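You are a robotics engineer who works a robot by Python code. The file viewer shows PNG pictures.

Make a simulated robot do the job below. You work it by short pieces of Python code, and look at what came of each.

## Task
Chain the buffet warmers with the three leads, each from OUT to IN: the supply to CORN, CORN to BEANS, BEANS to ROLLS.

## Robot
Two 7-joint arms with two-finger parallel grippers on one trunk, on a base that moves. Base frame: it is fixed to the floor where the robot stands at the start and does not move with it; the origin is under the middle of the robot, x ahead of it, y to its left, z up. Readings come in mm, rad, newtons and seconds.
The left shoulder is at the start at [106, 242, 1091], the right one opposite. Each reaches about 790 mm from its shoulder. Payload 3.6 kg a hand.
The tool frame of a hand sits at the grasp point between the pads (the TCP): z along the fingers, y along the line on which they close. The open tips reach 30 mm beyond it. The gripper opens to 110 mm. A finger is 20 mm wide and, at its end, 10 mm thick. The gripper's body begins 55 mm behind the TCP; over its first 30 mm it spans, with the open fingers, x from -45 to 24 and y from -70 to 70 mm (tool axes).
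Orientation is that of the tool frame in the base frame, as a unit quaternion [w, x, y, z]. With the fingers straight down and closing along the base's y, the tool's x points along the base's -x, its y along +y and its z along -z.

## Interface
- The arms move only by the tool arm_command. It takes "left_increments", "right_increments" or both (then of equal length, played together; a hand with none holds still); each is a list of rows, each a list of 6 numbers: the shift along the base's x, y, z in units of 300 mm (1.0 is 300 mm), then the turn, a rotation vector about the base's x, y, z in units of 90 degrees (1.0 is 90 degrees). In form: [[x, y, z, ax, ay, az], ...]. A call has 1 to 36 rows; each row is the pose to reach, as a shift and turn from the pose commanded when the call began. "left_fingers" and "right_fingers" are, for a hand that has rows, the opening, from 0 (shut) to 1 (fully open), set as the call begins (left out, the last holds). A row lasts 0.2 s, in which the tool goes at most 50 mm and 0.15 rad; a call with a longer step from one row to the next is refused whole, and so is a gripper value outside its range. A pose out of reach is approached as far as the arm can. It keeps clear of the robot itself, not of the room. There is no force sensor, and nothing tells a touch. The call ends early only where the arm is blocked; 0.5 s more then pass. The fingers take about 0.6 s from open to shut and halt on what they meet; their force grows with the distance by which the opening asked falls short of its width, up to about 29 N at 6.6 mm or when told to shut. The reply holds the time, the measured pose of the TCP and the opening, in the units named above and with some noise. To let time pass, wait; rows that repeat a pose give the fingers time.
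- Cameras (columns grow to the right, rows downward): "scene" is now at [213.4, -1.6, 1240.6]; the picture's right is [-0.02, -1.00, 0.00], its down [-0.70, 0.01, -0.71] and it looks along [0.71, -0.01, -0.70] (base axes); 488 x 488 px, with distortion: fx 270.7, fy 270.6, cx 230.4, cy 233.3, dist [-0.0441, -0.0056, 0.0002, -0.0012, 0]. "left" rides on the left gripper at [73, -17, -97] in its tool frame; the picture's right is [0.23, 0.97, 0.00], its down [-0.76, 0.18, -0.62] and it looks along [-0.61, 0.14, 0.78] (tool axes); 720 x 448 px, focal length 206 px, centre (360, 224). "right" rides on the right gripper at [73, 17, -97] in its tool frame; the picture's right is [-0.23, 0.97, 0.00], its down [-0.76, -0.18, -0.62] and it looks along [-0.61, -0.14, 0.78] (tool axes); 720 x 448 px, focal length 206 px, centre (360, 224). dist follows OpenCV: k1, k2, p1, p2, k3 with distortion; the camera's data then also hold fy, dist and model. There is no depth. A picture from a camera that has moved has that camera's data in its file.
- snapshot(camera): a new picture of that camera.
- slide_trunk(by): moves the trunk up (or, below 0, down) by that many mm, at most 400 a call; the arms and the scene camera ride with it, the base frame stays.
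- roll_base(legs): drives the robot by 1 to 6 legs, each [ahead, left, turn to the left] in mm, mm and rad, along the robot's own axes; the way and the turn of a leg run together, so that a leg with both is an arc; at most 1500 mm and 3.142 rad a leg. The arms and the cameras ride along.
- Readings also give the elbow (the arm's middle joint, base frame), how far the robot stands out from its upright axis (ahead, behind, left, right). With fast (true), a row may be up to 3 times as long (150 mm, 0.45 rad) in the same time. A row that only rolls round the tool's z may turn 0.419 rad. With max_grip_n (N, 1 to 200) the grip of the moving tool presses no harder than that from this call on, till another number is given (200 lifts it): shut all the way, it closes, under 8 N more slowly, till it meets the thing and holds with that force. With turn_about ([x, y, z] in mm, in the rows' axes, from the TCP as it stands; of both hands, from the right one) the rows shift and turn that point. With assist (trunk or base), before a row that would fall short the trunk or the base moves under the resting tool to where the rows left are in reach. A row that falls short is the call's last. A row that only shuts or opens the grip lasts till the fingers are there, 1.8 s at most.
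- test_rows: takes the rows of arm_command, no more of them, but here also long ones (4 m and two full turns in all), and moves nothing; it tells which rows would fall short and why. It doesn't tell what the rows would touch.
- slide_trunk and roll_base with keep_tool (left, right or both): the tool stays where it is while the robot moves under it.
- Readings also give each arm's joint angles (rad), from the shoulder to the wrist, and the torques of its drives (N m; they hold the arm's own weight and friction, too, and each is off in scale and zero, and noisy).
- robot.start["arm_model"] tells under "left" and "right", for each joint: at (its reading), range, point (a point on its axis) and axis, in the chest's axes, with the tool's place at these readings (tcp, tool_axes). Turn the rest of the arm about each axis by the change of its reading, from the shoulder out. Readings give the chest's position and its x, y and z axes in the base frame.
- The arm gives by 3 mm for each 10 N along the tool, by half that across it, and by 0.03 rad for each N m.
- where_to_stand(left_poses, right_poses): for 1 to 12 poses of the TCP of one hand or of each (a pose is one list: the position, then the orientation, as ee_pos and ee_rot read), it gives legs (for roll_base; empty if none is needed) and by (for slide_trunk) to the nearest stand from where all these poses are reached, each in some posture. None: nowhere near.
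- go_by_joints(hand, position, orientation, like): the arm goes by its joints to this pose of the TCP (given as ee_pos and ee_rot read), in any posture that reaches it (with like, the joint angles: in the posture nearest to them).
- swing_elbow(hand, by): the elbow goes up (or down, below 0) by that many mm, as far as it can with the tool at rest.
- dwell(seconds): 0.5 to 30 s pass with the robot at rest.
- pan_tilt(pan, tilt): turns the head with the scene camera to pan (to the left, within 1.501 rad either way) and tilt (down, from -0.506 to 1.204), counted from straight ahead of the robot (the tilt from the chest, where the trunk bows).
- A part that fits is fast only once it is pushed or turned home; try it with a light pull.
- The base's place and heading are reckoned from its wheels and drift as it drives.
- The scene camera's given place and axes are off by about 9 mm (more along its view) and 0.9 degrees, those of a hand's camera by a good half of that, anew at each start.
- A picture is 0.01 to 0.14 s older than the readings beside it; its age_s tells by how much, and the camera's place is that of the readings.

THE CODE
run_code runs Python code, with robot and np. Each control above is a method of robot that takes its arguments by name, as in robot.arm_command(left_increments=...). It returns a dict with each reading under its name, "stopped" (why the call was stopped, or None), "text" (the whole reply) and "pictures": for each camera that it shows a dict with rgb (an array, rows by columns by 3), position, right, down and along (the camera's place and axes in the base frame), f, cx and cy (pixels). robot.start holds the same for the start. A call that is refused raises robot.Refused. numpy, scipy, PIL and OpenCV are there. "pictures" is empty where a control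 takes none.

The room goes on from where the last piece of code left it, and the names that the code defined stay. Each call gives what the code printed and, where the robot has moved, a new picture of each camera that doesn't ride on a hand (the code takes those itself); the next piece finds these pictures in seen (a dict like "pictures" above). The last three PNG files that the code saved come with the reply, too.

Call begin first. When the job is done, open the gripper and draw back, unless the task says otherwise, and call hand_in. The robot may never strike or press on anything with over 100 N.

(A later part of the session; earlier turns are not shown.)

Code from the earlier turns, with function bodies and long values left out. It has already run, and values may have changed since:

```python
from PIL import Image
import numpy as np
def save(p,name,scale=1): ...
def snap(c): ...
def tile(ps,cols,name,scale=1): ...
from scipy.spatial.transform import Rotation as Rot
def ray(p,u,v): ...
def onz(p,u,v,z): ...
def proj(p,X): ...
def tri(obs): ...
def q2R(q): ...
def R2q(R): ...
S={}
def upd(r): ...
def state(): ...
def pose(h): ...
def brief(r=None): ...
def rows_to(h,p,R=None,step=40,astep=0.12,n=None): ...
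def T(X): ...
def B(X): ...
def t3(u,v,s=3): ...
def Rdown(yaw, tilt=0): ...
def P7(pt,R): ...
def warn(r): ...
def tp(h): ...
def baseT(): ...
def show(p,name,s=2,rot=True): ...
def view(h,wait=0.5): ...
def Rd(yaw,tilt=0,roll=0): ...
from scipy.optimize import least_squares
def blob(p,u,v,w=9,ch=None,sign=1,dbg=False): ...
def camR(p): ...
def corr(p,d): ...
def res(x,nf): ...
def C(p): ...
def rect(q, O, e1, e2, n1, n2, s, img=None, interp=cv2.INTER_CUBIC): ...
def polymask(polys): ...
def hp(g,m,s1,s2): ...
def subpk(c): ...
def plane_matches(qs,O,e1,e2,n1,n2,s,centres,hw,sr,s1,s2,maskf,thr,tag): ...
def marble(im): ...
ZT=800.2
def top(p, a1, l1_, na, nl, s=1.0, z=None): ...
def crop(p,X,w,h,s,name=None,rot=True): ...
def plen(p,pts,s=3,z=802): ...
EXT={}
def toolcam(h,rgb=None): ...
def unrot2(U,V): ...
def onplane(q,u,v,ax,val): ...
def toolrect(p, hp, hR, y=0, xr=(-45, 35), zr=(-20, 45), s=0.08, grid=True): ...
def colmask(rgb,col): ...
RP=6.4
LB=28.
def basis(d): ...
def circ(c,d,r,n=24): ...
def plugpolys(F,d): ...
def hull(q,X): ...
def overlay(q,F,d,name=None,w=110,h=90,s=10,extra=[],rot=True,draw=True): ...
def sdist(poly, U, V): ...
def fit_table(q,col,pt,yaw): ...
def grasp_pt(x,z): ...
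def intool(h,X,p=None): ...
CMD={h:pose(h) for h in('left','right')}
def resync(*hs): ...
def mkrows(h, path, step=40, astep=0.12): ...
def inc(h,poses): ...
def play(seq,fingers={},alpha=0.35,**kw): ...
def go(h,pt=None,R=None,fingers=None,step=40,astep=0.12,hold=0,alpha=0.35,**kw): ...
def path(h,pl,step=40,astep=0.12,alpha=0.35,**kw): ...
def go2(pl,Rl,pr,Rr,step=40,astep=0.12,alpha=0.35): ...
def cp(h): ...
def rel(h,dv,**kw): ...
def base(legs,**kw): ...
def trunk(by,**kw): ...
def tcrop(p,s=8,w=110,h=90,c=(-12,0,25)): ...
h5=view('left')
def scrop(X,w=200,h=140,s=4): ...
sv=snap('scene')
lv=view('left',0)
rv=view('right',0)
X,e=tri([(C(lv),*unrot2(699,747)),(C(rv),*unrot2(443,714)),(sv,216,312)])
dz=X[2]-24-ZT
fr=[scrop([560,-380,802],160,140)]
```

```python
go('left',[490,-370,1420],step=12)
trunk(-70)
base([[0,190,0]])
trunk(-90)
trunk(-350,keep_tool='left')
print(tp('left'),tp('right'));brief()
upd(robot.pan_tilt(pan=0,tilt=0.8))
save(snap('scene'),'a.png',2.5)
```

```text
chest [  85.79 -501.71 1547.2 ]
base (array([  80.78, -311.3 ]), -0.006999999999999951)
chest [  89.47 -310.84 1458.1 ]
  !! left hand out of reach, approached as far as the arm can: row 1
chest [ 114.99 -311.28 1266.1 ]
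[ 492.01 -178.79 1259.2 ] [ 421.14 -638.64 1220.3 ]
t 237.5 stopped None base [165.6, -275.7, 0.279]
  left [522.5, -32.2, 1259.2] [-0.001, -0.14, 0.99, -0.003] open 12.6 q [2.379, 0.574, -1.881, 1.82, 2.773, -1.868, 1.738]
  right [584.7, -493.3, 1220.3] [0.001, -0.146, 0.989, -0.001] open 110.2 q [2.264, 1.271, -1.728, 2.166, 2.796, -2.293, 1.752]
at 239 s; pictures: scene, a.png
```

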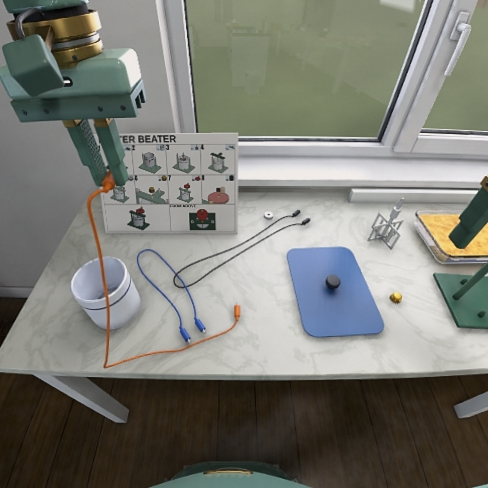

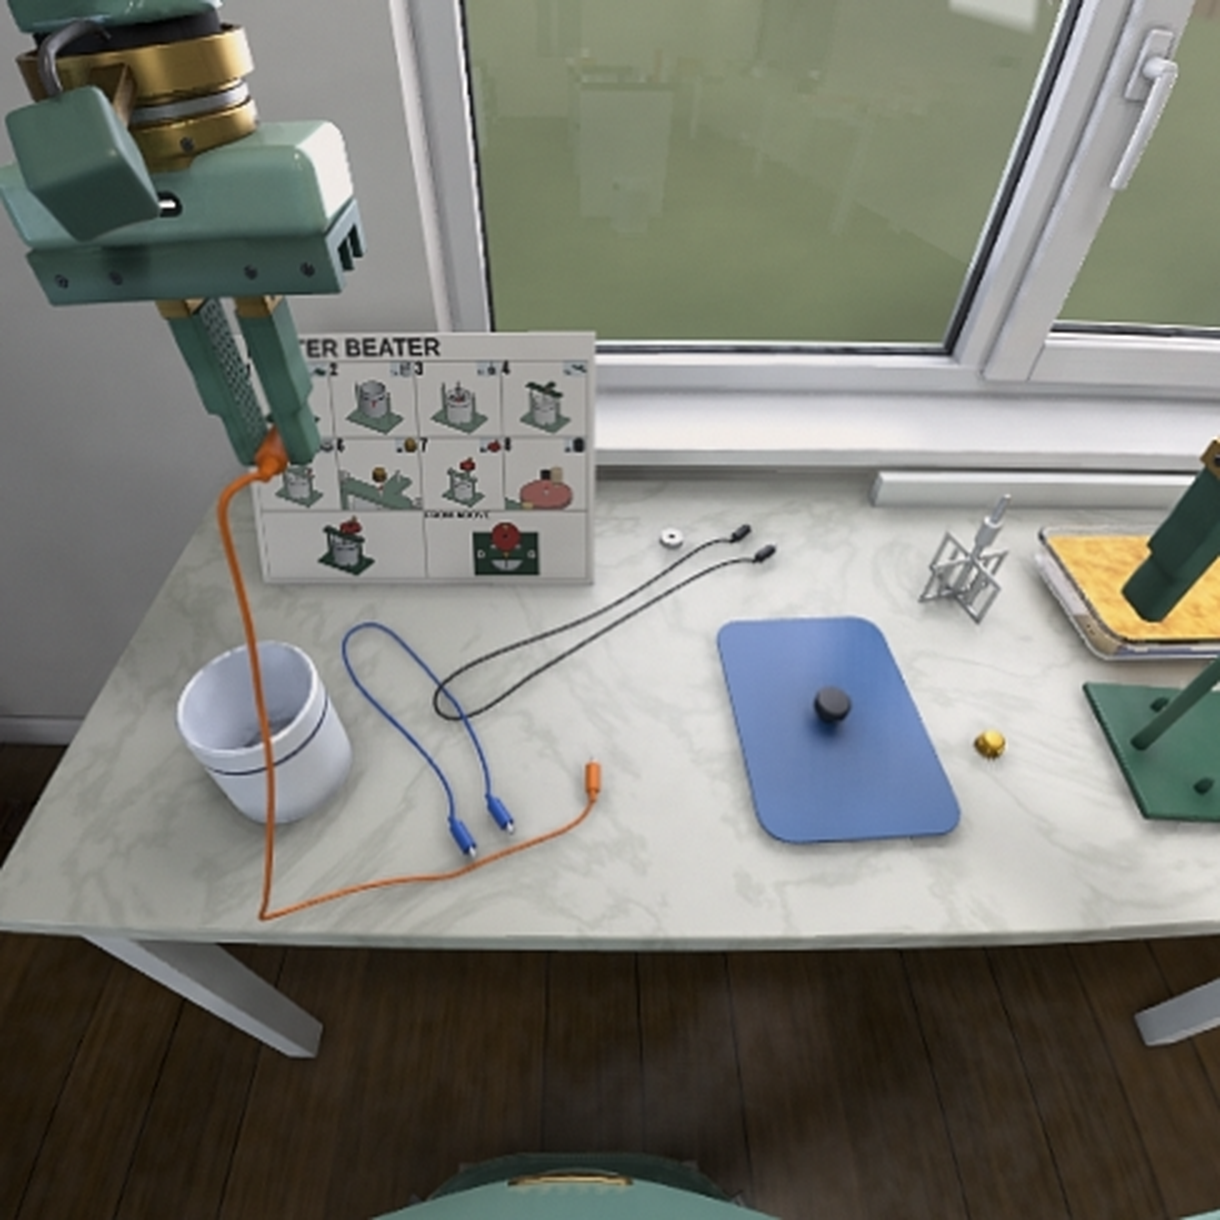

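```python
print(T(onz(snap('scene'),593/2.5,765/2.5,806)))
rel('left',[15,0,0])
trunk(-120)
go('right',[520,-420,1000],Rd(0),fingers=0.6)
go('right',[545,-365,885],Rd(0))
h1=view('right');show(h1,'a.png')
Image.fromarray(top(h1,620,-280,160,180,0.2,z=ZT+RP)).save('b.png')
```

```text
[ 563.07 -332.55  806.  ]
chest [ 150.65 -311.28 1147.5 ]
at 245 s; pictures: scene, a.png, b.png
```

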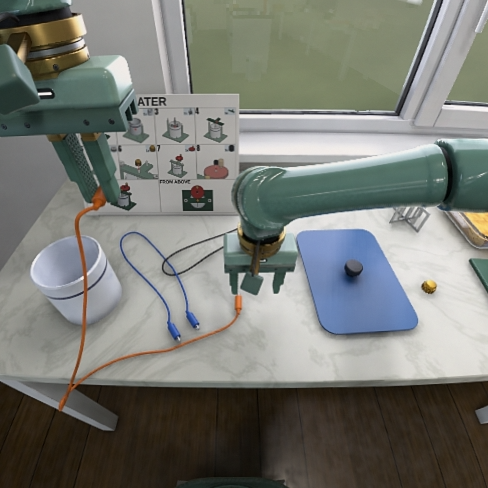

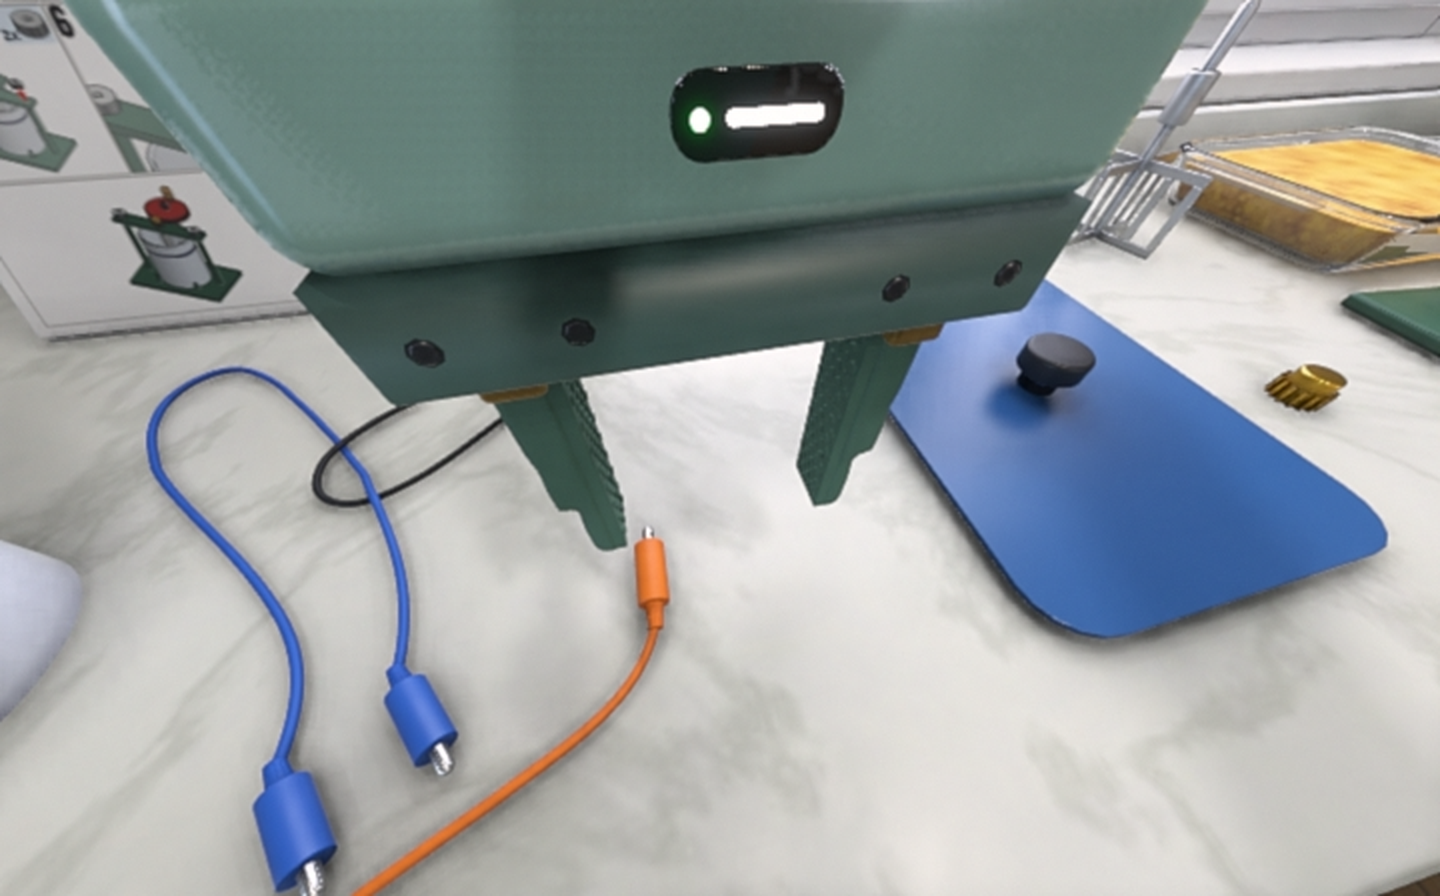

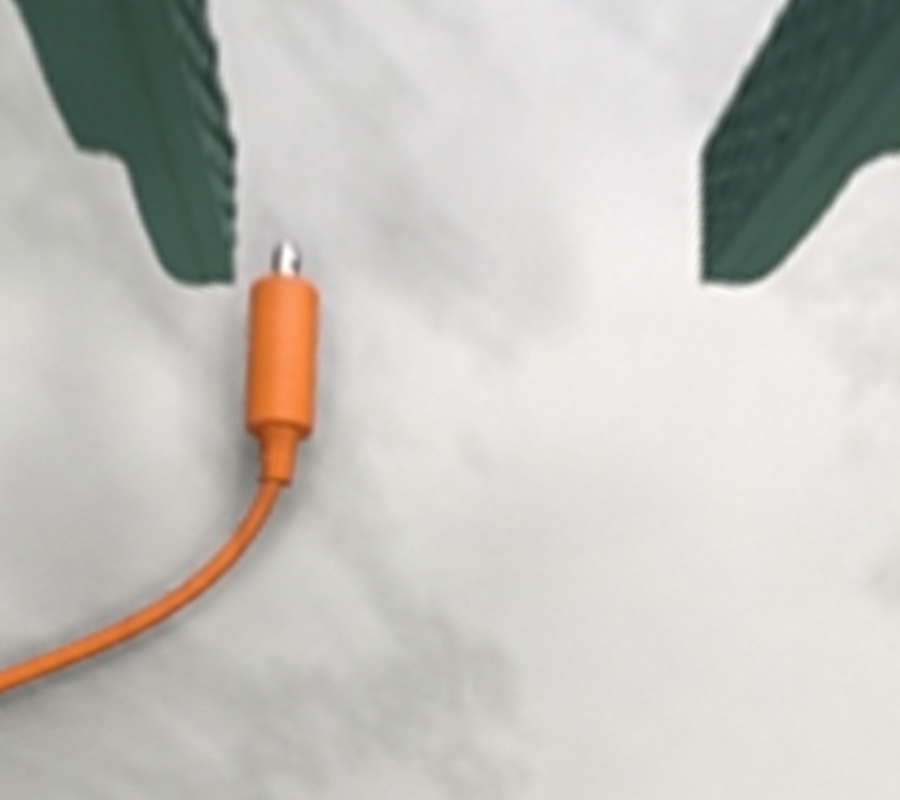

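```python
RP=6.6;GB=17.
def pick(h,col,pt,yaw,p=None,opening=0.3,zg=831.6):
    p=p or view(h)
    x,(F,d),e=fit_table(C(p),col,pt,yaw);print('fit',x,e);assert np.hypot(*(x[:2]-pt[:2]))<12
    go(h,grasp_pt(x,850),Rd(x[2]),fingers=opening,step=15)
    p2=view(h);x2,(F,d),e=fit_table(C(p2),col,x[:2],x[2]);print('fit',x2,e,intool(h,F))
    assert np.hypot(*(x2[:2]-x[:2]))<4 and abs(x2[2]-x[2])<0.15
    x=(x+x2)/2
    go(h,grasp_pt(x,838),Rd(x[2]),step=8)
    go(h,grasp_pt(x,zg),Rd(x[2]),step=4);print(tp(h),cp(h))
    p3=view(h);x3,(F,d),e=fit_table(C(p3),col,x[:2],x[2]);print('fit',x3,e,intool(h,F))
    go(h,fingers=0,hold=4);print(tp(h),S[h+'_opening'])
    p4=view(h)
    rel(h,[0,0,30],step=10)
    p5=view(h);print(S[h+'_opening'])
    tile([overlay(C(p3),F,d,s=6),tcrop(p4,6),tcrop(p5,6)],3,'a.png')
    return p3,p4,p5
gR=pick('right','orange',[563.8,-337],-0.03,h1)
```

```text
fit [ 561.62 -336.93   -0.04] 0.08469998847130676
fit [ 559.9  -335.63   -0.05] 0.08545679432724572 [-13.51   1.2   41.51]
[ 544.26 -333.82  830.9 ] [ 543.95 -334.92  831.36]
fit [ 560.18 -335.94   -0.04] 0.09619423169605931 [-15.96  -1.55  24.2 ]
[ 543.76 -333.78  830.5 ] 12.9
12.9
at 253 s; pictures: scene, a.png
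```

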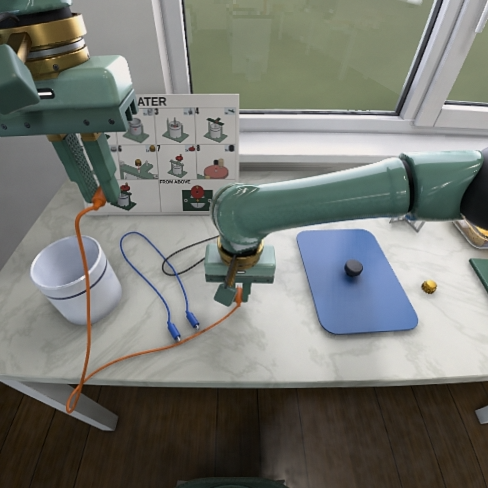

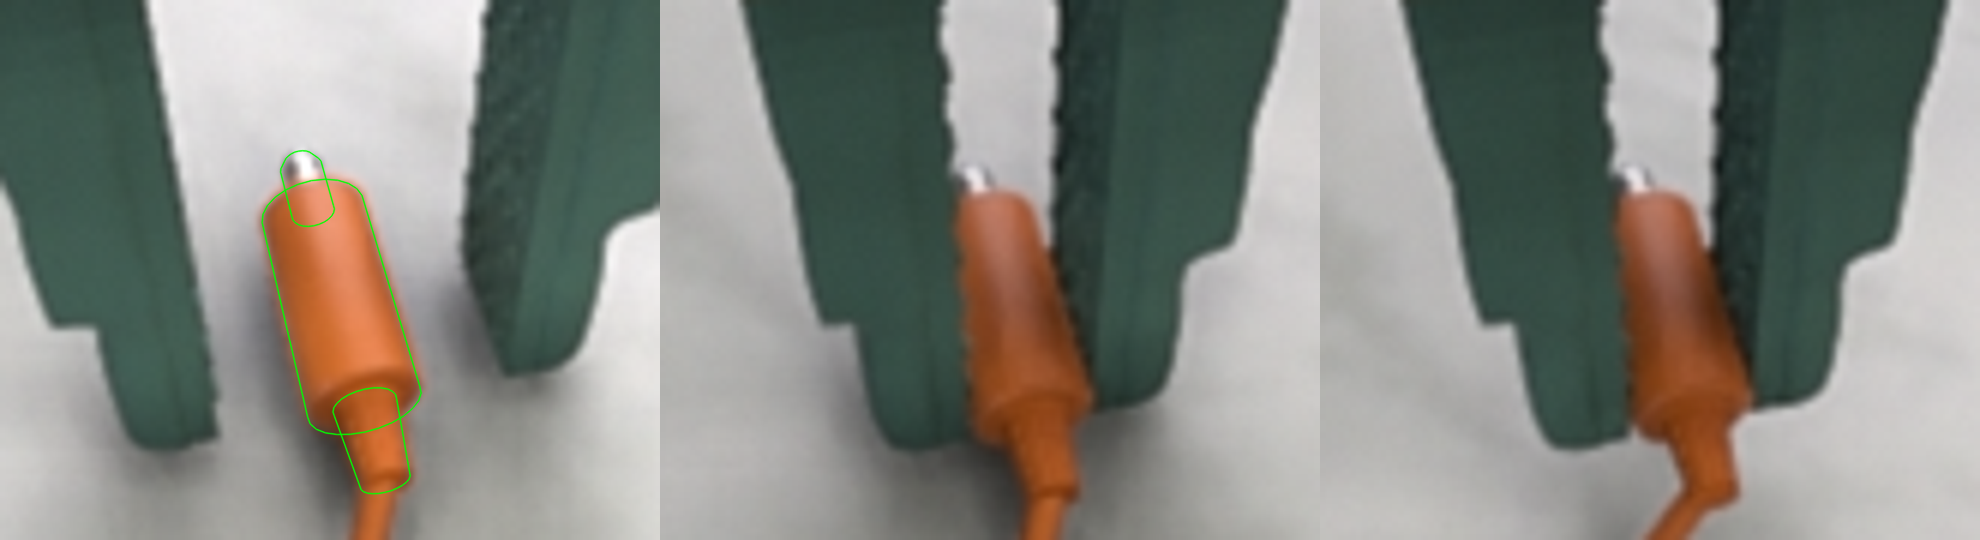

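```python
go('right',[510,-400,1130],Rd(0),step=20)
trunk(120)
go('left',[480,-230,1240],Rd(0),step=20)
go('right',[545,-400,1240],Rd(1.57,0.6),step=20)
go('right',[545,-345,1240],Rd(1.57,0.6),step=20)
sL=view('right',1.0);sL['hold']=pose('left');oL=view('left',0)
show(sL,'a.png');Image.fromarray(toolrect(sL,*sL['hold'],y=0)).save('b.png')
```

```text
chest [ 116.91 -311.12 1266.7 ]
at 266 s; pictures: scene, a.png, b.png
```

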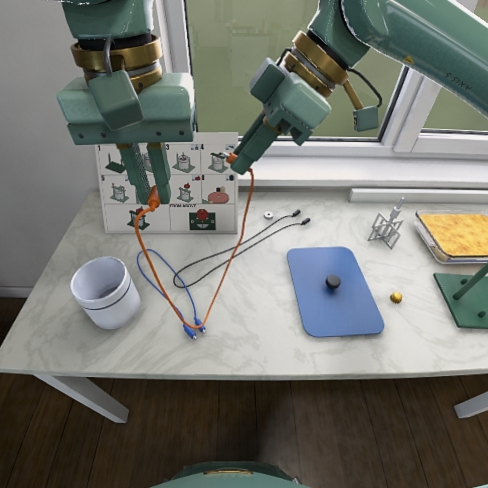

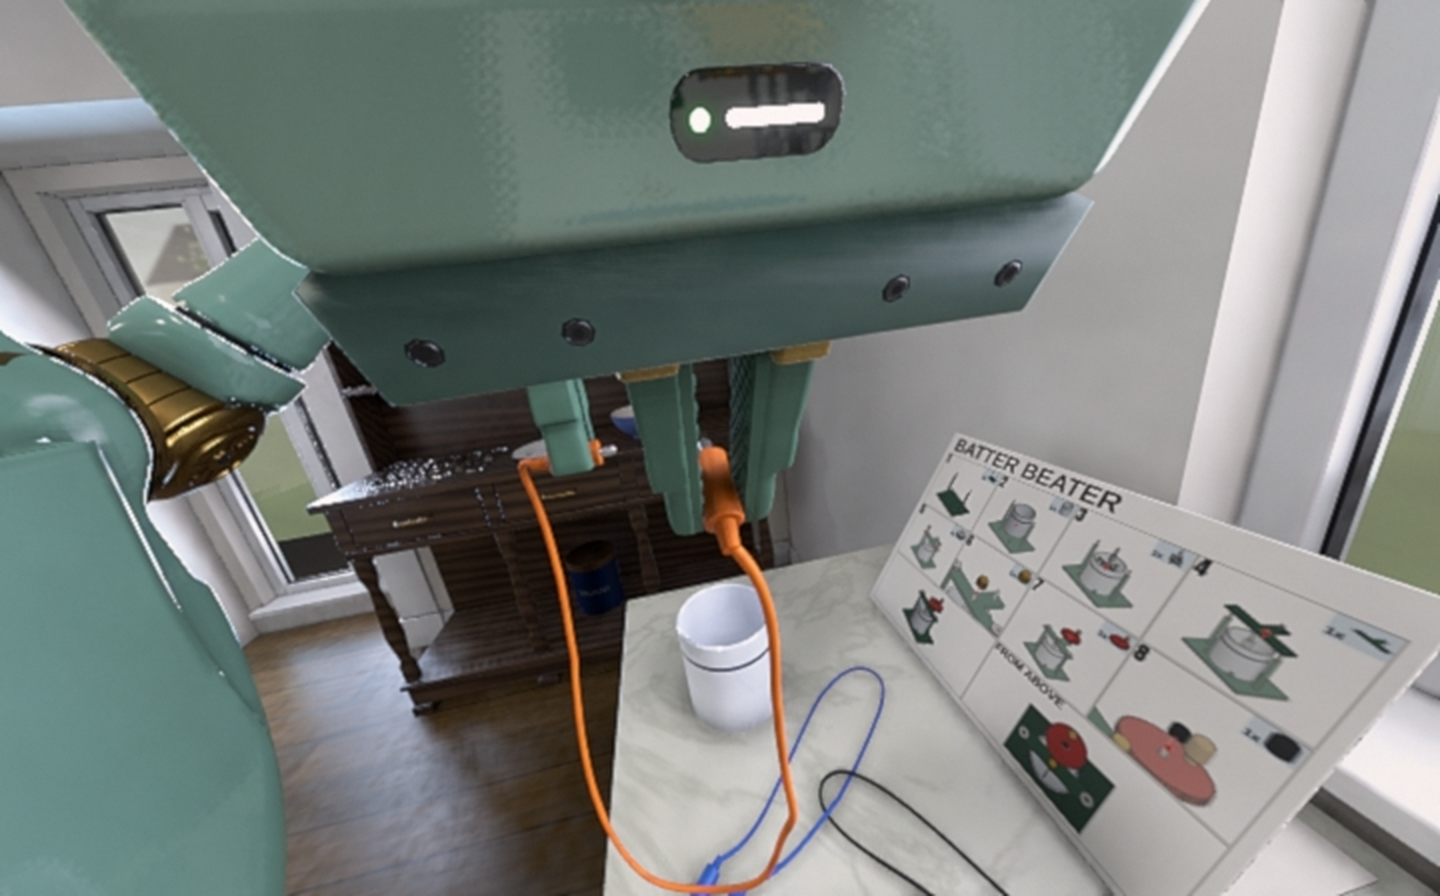

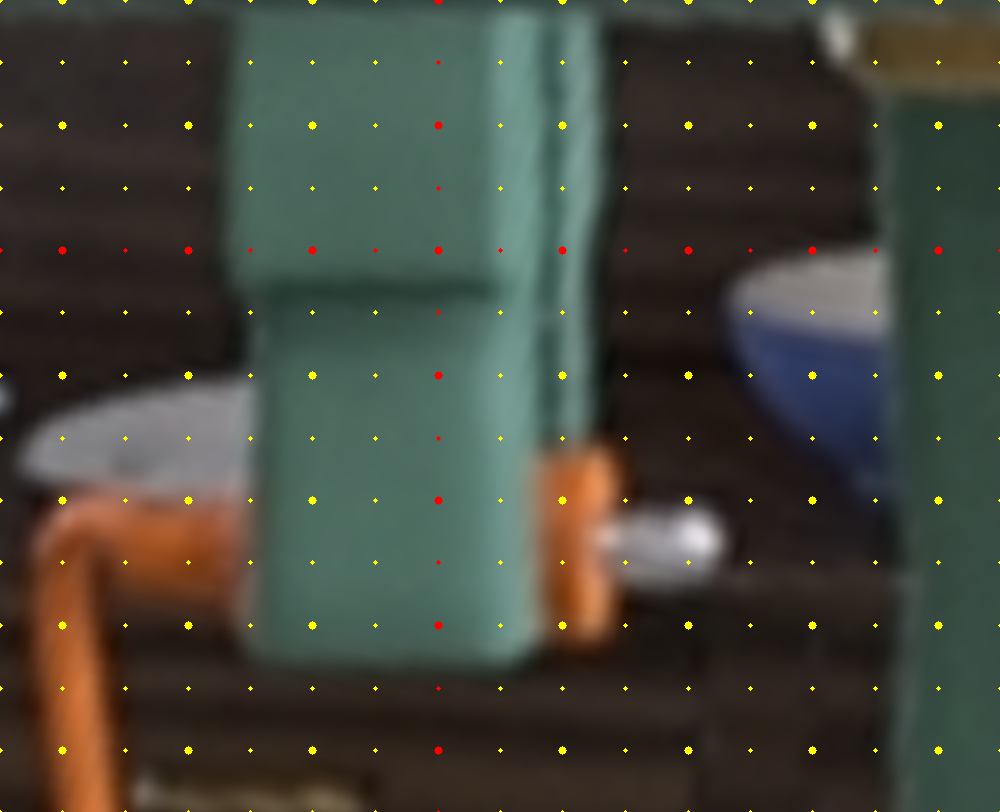

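```python
def hold(h,alpha=0):
    return play({h:[CMD[h]]},{},alpha)
def mview(h,n=4,other=None,verbose=False):
    # picture with pose averaged over n fresh readings
    ps=[];os_=[]
    for i in range(n):
        hold(h)
        p=snap(h);p['tp'],p['tR']=pose(h);p['hand']=h;ps.append(p)
        if other: os_.append(pose(other))
        if verbose: print(T(p['tp']),T(p['position']),T(os_[-1][0]) if other else '')
    t,Rc=EXT[h]
    R=Rot.concatenate([camR(p)*Rc.inv() for p in ps]+[p['tR'] for p in ps]).mean()
    pos=np.mean([p['position']-R.apply(t) for p in ps]+[p['tp'] for p in ps],0)
    q=dict(ps[-1]);M=(R*Rc).as_matrix()
    q.update(position=pos+R.apply(t),right=M[:,0],down=M[:,1],along=M[:,2],tp=pos,tR=R)
    q['rgb']=np.mean([p['rgb'] for p in ps[1:] or ps],0).round().astype(np.uint8)
    if other: q['hold']=(np.mean([o[0] for o in os_],0),Rot.concatenate([o[1] for o in os_]).mean())
    return q
sL=mview('right',10,'left',True)
Image.fromarray(toolrect(sL,*sL['hold'],y=0)).save('b.png')
print(cp('right'),cp('left'))
```

```text
[ 545.75 -344.69 1240.  ] [ 526.59 -461.54 1279.  ] [ 480.19 -230.87 1240.7 ]
[ 545.75 -344.69 1240.  ] [ 526.59 -461.54 1279.  ] [ 480.19 -230.87 1240.7 ]
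[ 545.75 -344.69 1240.  ] [ 526.59 -461.54 1279.  ] [ 480.19 -230.87 1240.7 ]
[ 545.75 -344.69 1240.  ] [ 526.59 -461.54 1279.  ] [ 480.19 -230.87 1240.7 ]
[ 545.75 -344.69 1240.  ] [ 526.59 -461.54 1279.  ] [ 480.19 -230.87 1240.7 ]
[ 545.75 -344.69 1240.  ] [ 526.59 -461.54 1279.  ] [ 480.19 -230.87 1240.7 ]
[ 545.75 -344.69 1240.  ] [ 526.59 -461.54 1279.  ] [ 480.19 -230.87 1240.7 ]
[ 545.75 -344.69 1240.  ] [ 526.59 -461.54 1279.  ] [ 480.19 -230.87 1240.7 ]
[ 545.75 -344.69 1240.  ] [ 526.59 -461.54 1279.  ] [ 480.19 -230.87 1240.7 ]
[ 545.75 -344.69 1240.  ] [ 526.59 -461.54 1279.  ] [ 480.19 -230.87 1240.7 ]
[ 544.61 -344.26 1239.79] [ 480.13 -229.96 1240.35]
at 269 s; pictures: scene, b.png
```

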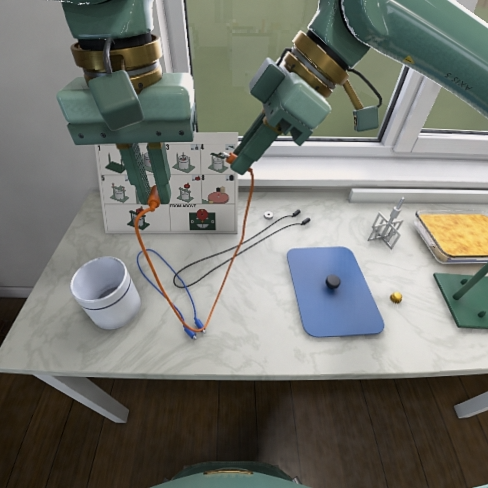

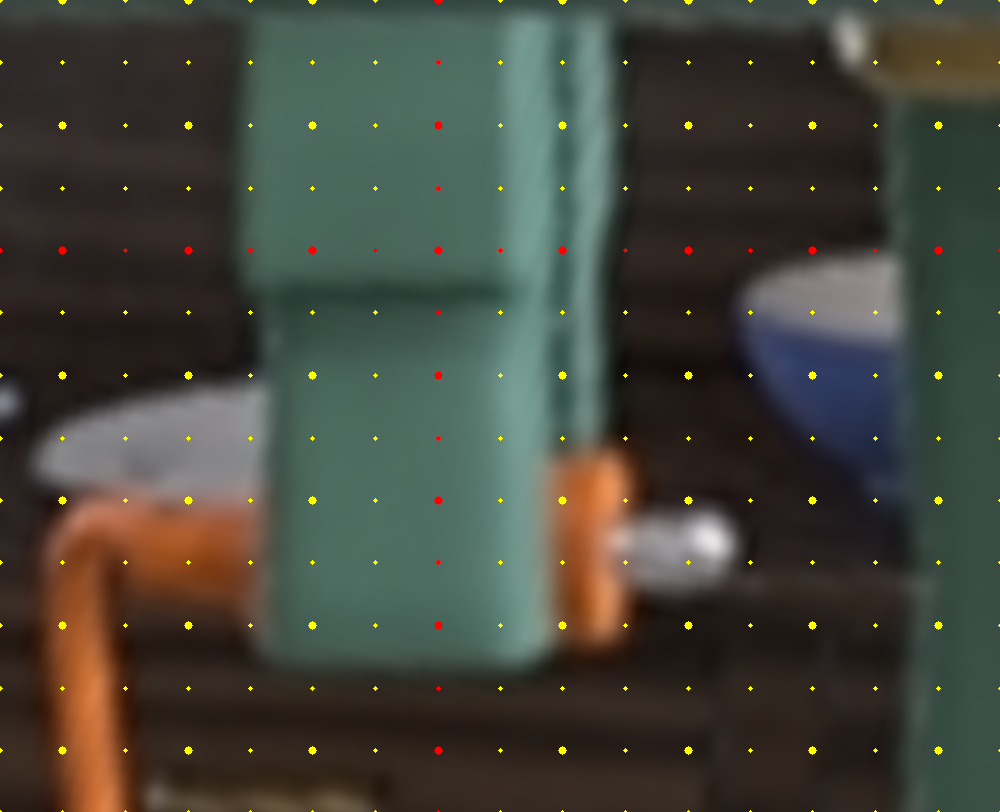

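```python
def cview(h):
    # picture with camera pose and TCP reading merged
    upd(robot.dwell(seconds=0.5));p=snap(h);tp_,tR=pose(h);t,Rc=EXT[h]
    Rp=camR(p)*Rc.inv();R=Rot.concatenate([Rp,tR]).mean()
    pos=0.6*(p['position']-R.apply(t))+0.4*tp_;M=(R*Rc).as_matrix()
    q=dict(p);q.update(position=pos+R.apply(t),right=M[:,0],down=M[:,1],along=M[:,2],tp=pos,tR=R,hand=h,open=S[h+'_opening'],base=list(S['robot x, y, heading']))
    q['hold']=pose('left' if h=='right' else 'right')
    return q
LT=10.
DX=np.array([-1.,0,0])
go('right',[520,-420,1240],Rd(0.8,0.3),step=20)
go('right',[480,-400,1240],Rd(0),step=20)
go('left',[545,-230,1240],Rd(-1.57,0.6),step=20)
go('left',[545,-285,1240],Rd(-1.57,0.6),step=20)
sR=cview('left');oR=cview('right');oL=sR
Image.fromarray(toolrect(sR,*sR['hold'],y=0)).save('b.png')
tile([overlay(toolcam('left',oL['rgb']),np.array([-13.3,0,23.9]),DX,s=9,w=90,h=80),overlay(toolcam('right',oR['rgb']),np.array([-16,0,24.5]),DX,s=9,w=90,h=80)],2,'a.png')
```

```text
at 279 s; pictures: scene, b.png, a.png
```

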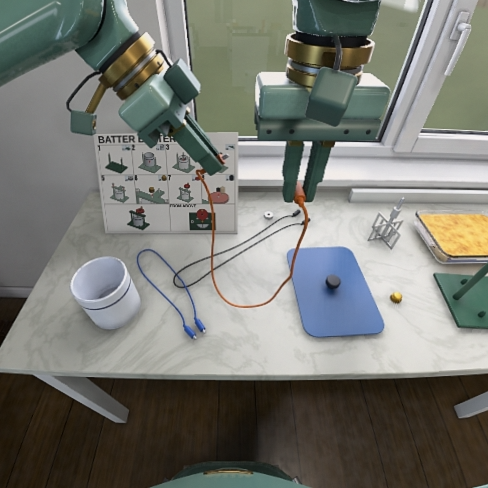

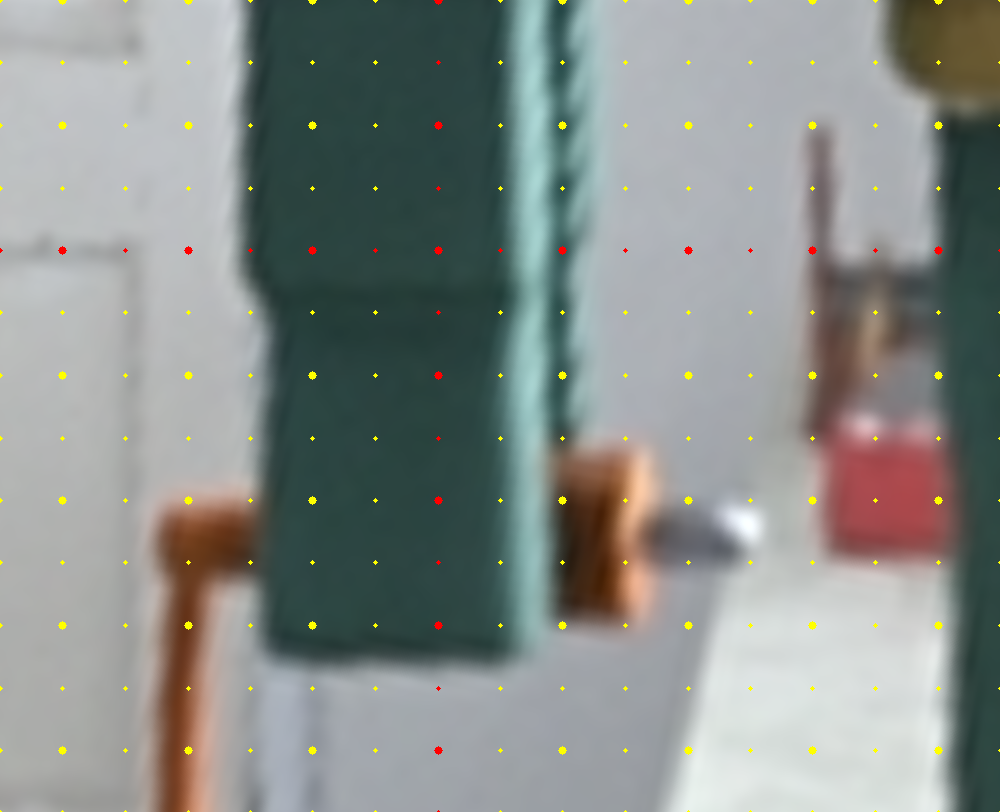

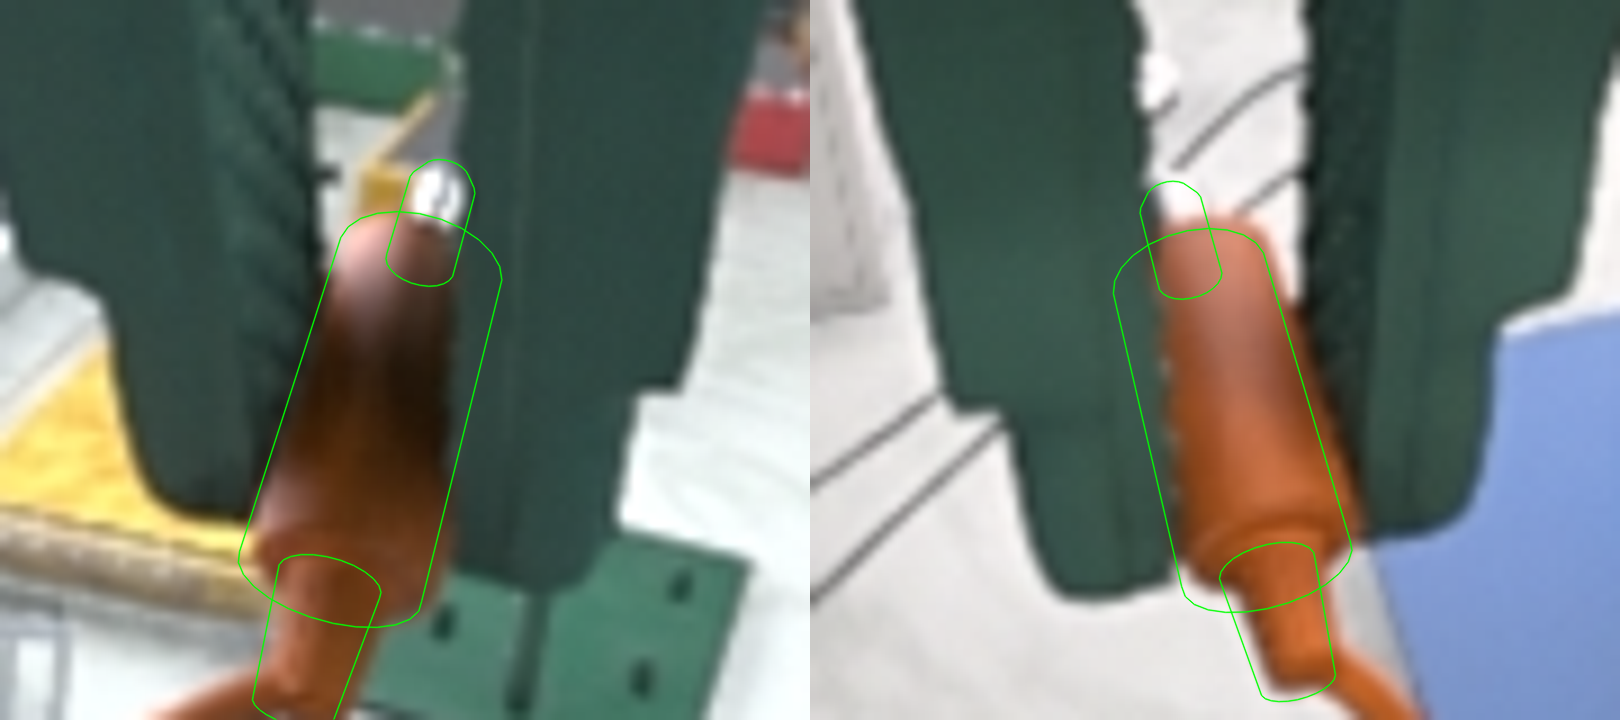

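```python
go('left',[520,-210,1240],Rd(-0.8,0.3),step=20)
go('left',[480,-200,1240],Rd(0),step=20)
oL=cview('left');oR=cview('right')
def dirv(yw,pit): return np.array([-np.cos(yw)*np.cos(pit),np.sin(yw)*np.cos(pit),np.sin(pit)])
def fit_hand(p,col,x0,z,pit=0,freeyaw=True):
    h=p['hand'];q=toolcam(h,p['rgb']);m=colmask(p['rgb'],col);sg=0.8
    sy=1 if h=='right' else -1   # near finger side
    near=hull(q,np.array([[x,sy*y,zz] for x in(-10.5,10.5) for y in(5.6,20) for zz in(-40,30)],float))
    far=hull(q,np.array([[x,-sy*y,zz] for x in(-10.5,10.5) for y in(5.,20) for zz in(-40,30)],float))
    def Fd(y): return np.array([y[0],y[1],z]),dirv(y[2] if freeyaw else 0,pit)
    y0=np.array([x0,0,0.])
    for it in range(2):
        b,r,_=plugpolys(*Fd(y0));V,U=np.mgrid[170:260,320:400];U=U.ravel();V=V.ravel()
        sd=np.maximum(sdist(hull(q,b),U,V),sdist(hull(q,r),U,V))
        F,d=Fd(y0);tail=proj(q,F-(LB+9)*d)[0]
        k=(np.abs(sd)<3)&(sdist(near,U,V)<-1.5)&(sdist(far,U,V)<-1)&(np.hypot(U-tail[0],V-tail[1])>7)
        U,V=U[k],V[k];mm=m[V,U]
        def rs(y):
            b,r,_=plugpolys(*Fd(y));sd=np.maximum(sdist(hull(q,b),U,V),sdist(hull(q,r),U,V))
            return np.r_[1/(1+np.exp(-np.clip(1.7*(sd+0.3)/sg,-30,30)))-mm,y[2]*10]
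        so=least_squares(lambda w:rs(y0+(w-1)*[100,100,5]),np.ones(3),diff_step=1e-3,loss='soft_l1',f_scale=0.3)
        y0=y0+(so.x-1)*[100,100,5]
    return y0,Fd(y0)
yL,PLL=fit_hand(oL,'orange',-13.3,23.9);yR,PLR=fit_hand(oR,'orange',-16,23.4)
print(yL,yR)
tile([overlay(toolcam('left',oL['rgb']),*PLL,s=12,w=70,h=76),overlay(toolcam('right',oR['rgb']),*PLR,s=12,w=70,h=76)],2,'a.png')
tile([tcrop(h5),tcrop(oL),tcrop(gR[2]),tcrop(oR)],2,'b.png')
```

```text
[-14.34  -1.99  -0.04] [-16.62   0.98   0.06]
at 284 s; pictures: scene, a.png, b.png
```

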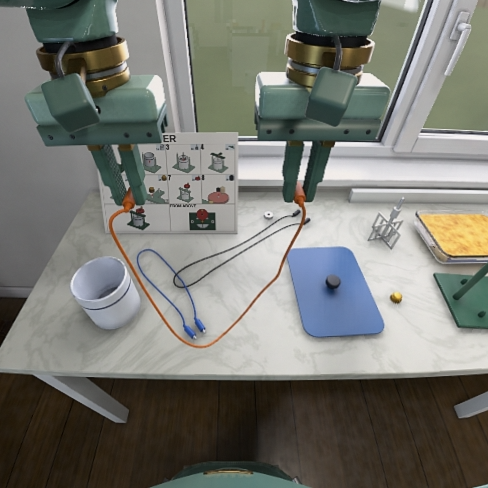

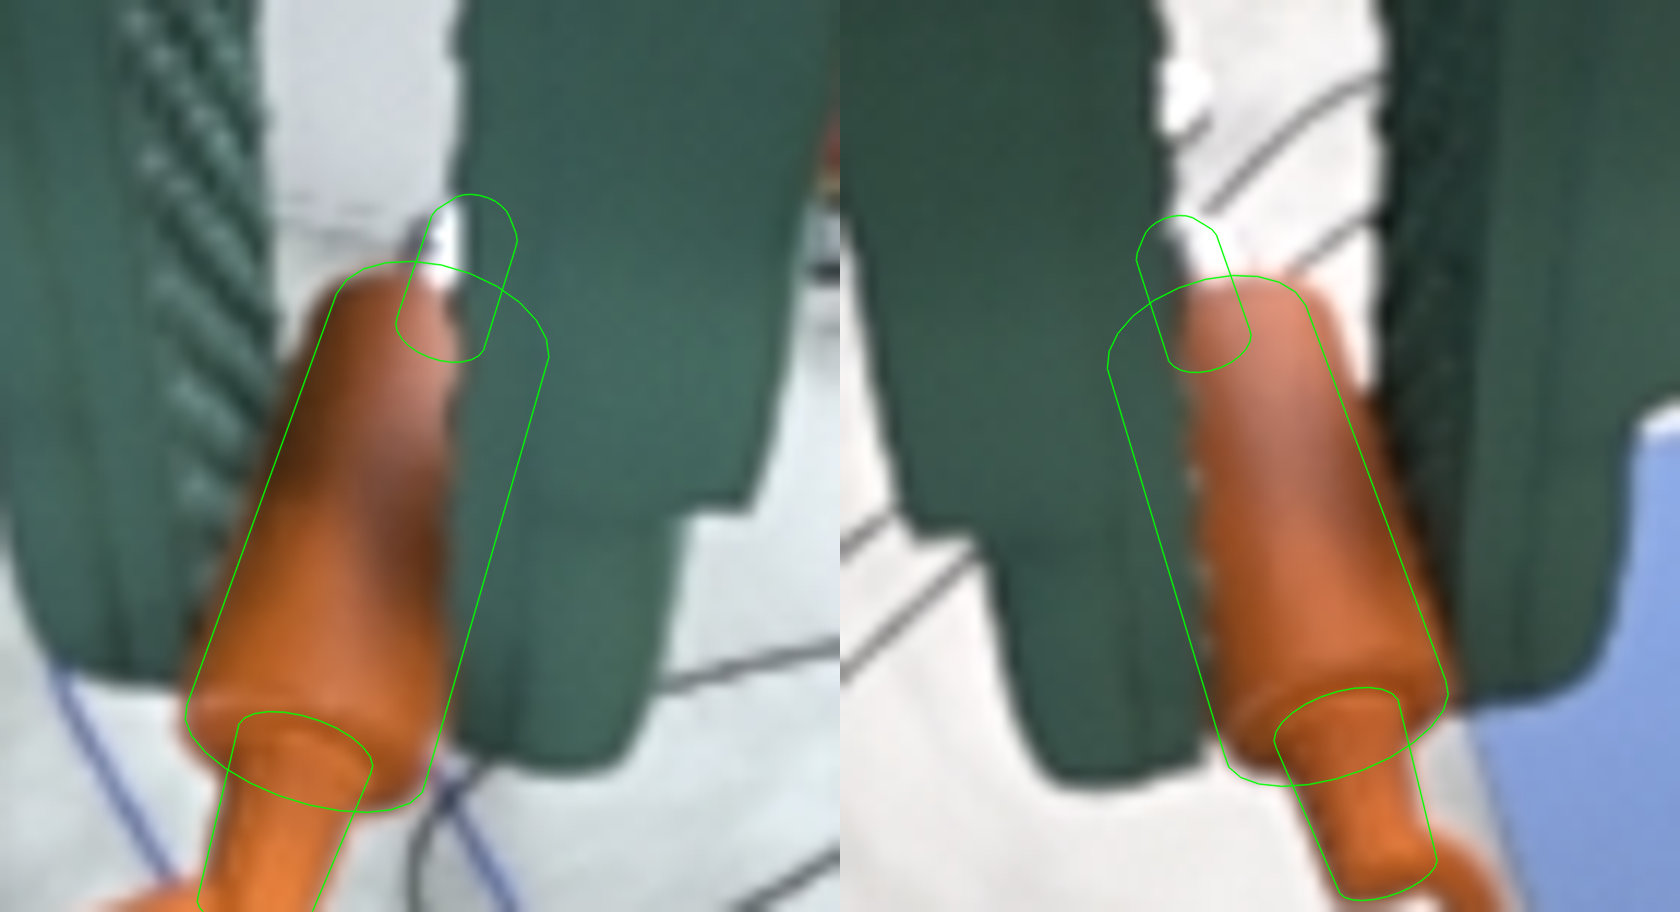

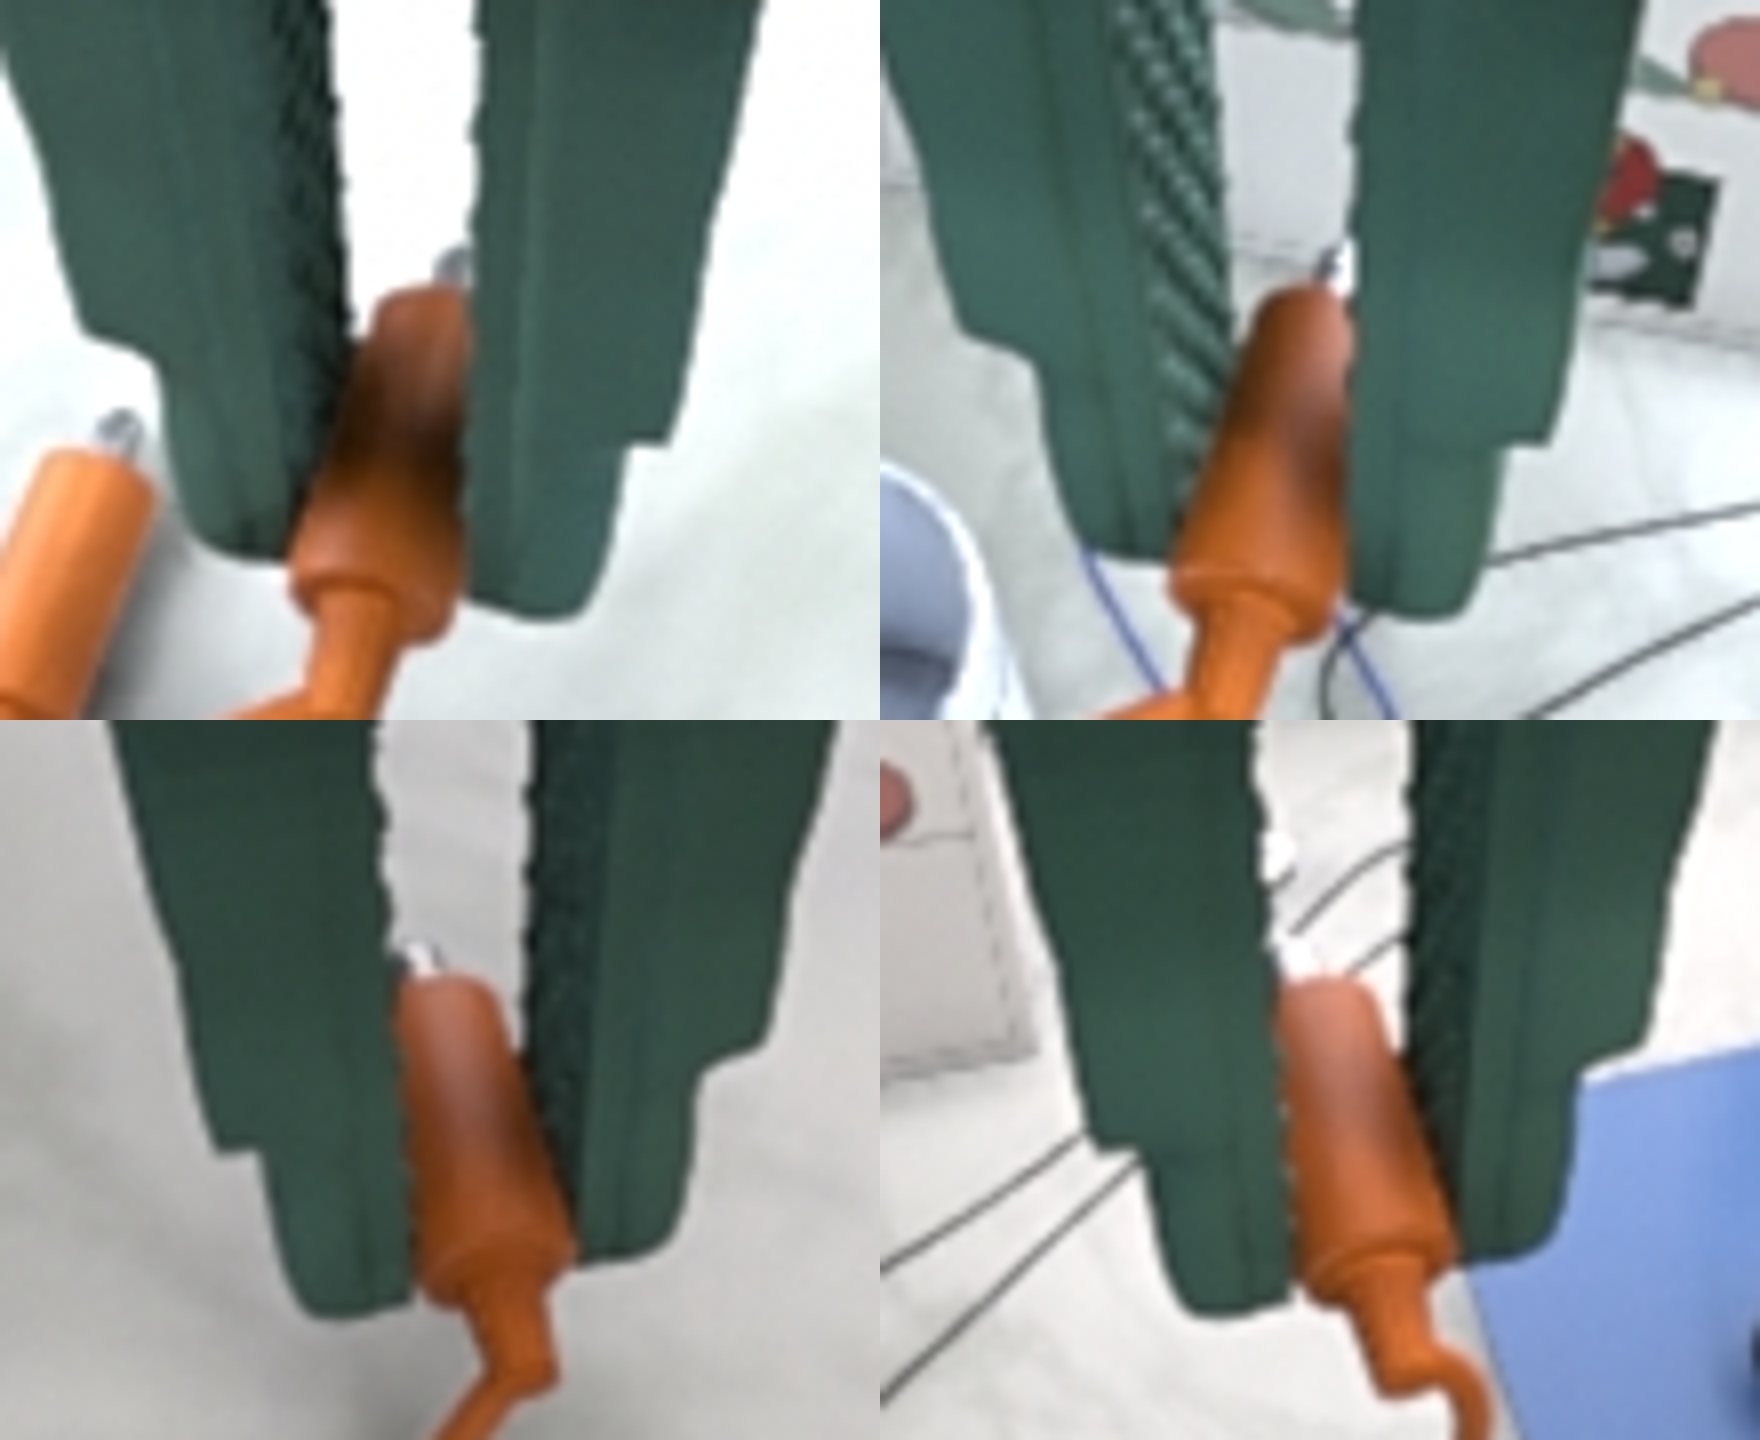

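```python
PL={'left':(np.array([-13.8,-0.8,23.9]),DX),'right':(np.array([-16.4,-0.8,23.4]),DX)}
tile([overlay(toolcam('left',h5['rgb']),*PL['left'],s=12,w=70,h=76),overlay(toolcam('right',gR[2]['rgb']),*PL['right'],s=12,w=70,h=76)],2,'a.png')
```

```text
at 284 s; pictures: a.png
```

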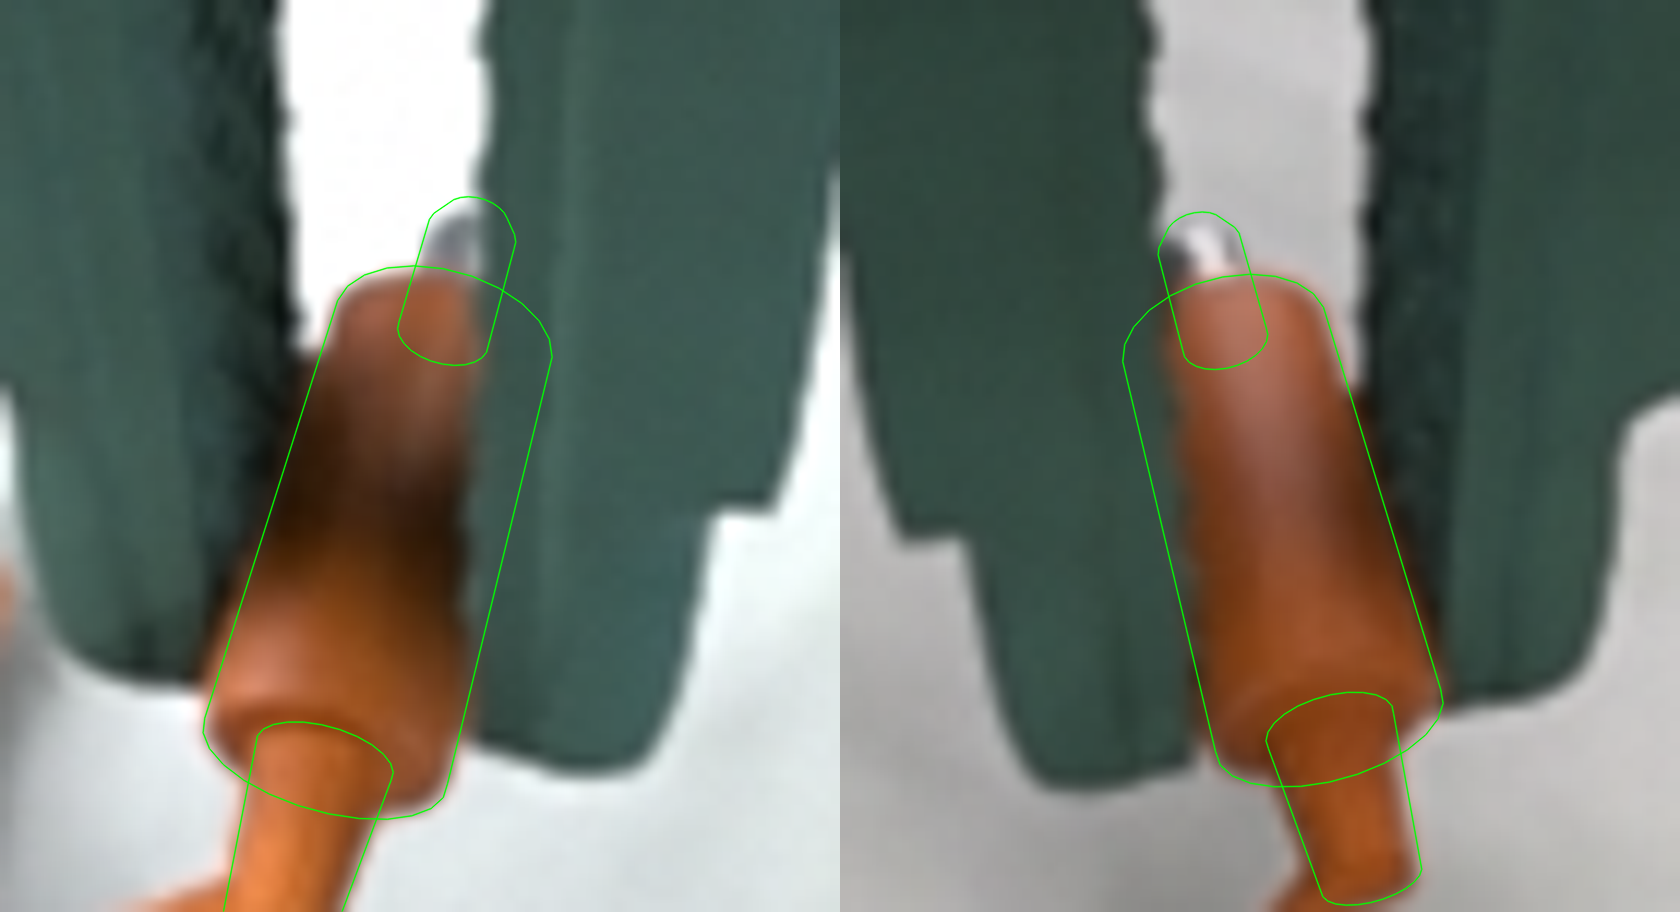

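```python
LT=9.5
PL['right']=(np.array([-16.4,-0.6,23.4]),DX)
bl=baseT()[0][1]
go2([440,bl+130,1250],Rd(0),[440,bl-130,1250],Rd(0),step=15)
trunk(70)
base([[-20,0,0.007]])
base([[0,-1090,0]])
upd(robot.pan_tilt(pan=0,tilt=0.85))
sv=snap('scene');save(sv,'a.png',2.5);print(tp('left'),tp('right'),S['left_opening'],S['right_opening'])
```

```text
chest [ 101.76 -311.24 1336.6 ]
base (array([  65.76, -313.44]), -0.0050000000000000044)
base (array([   63.44, -1406.17]), -0.0030000000000000027)
[  418.89 -1275.45  1321.2 ] [  421.01 -1536.73  1320.  ] 12.6 12.8
at 298 s; pictures: scene, a.png
```

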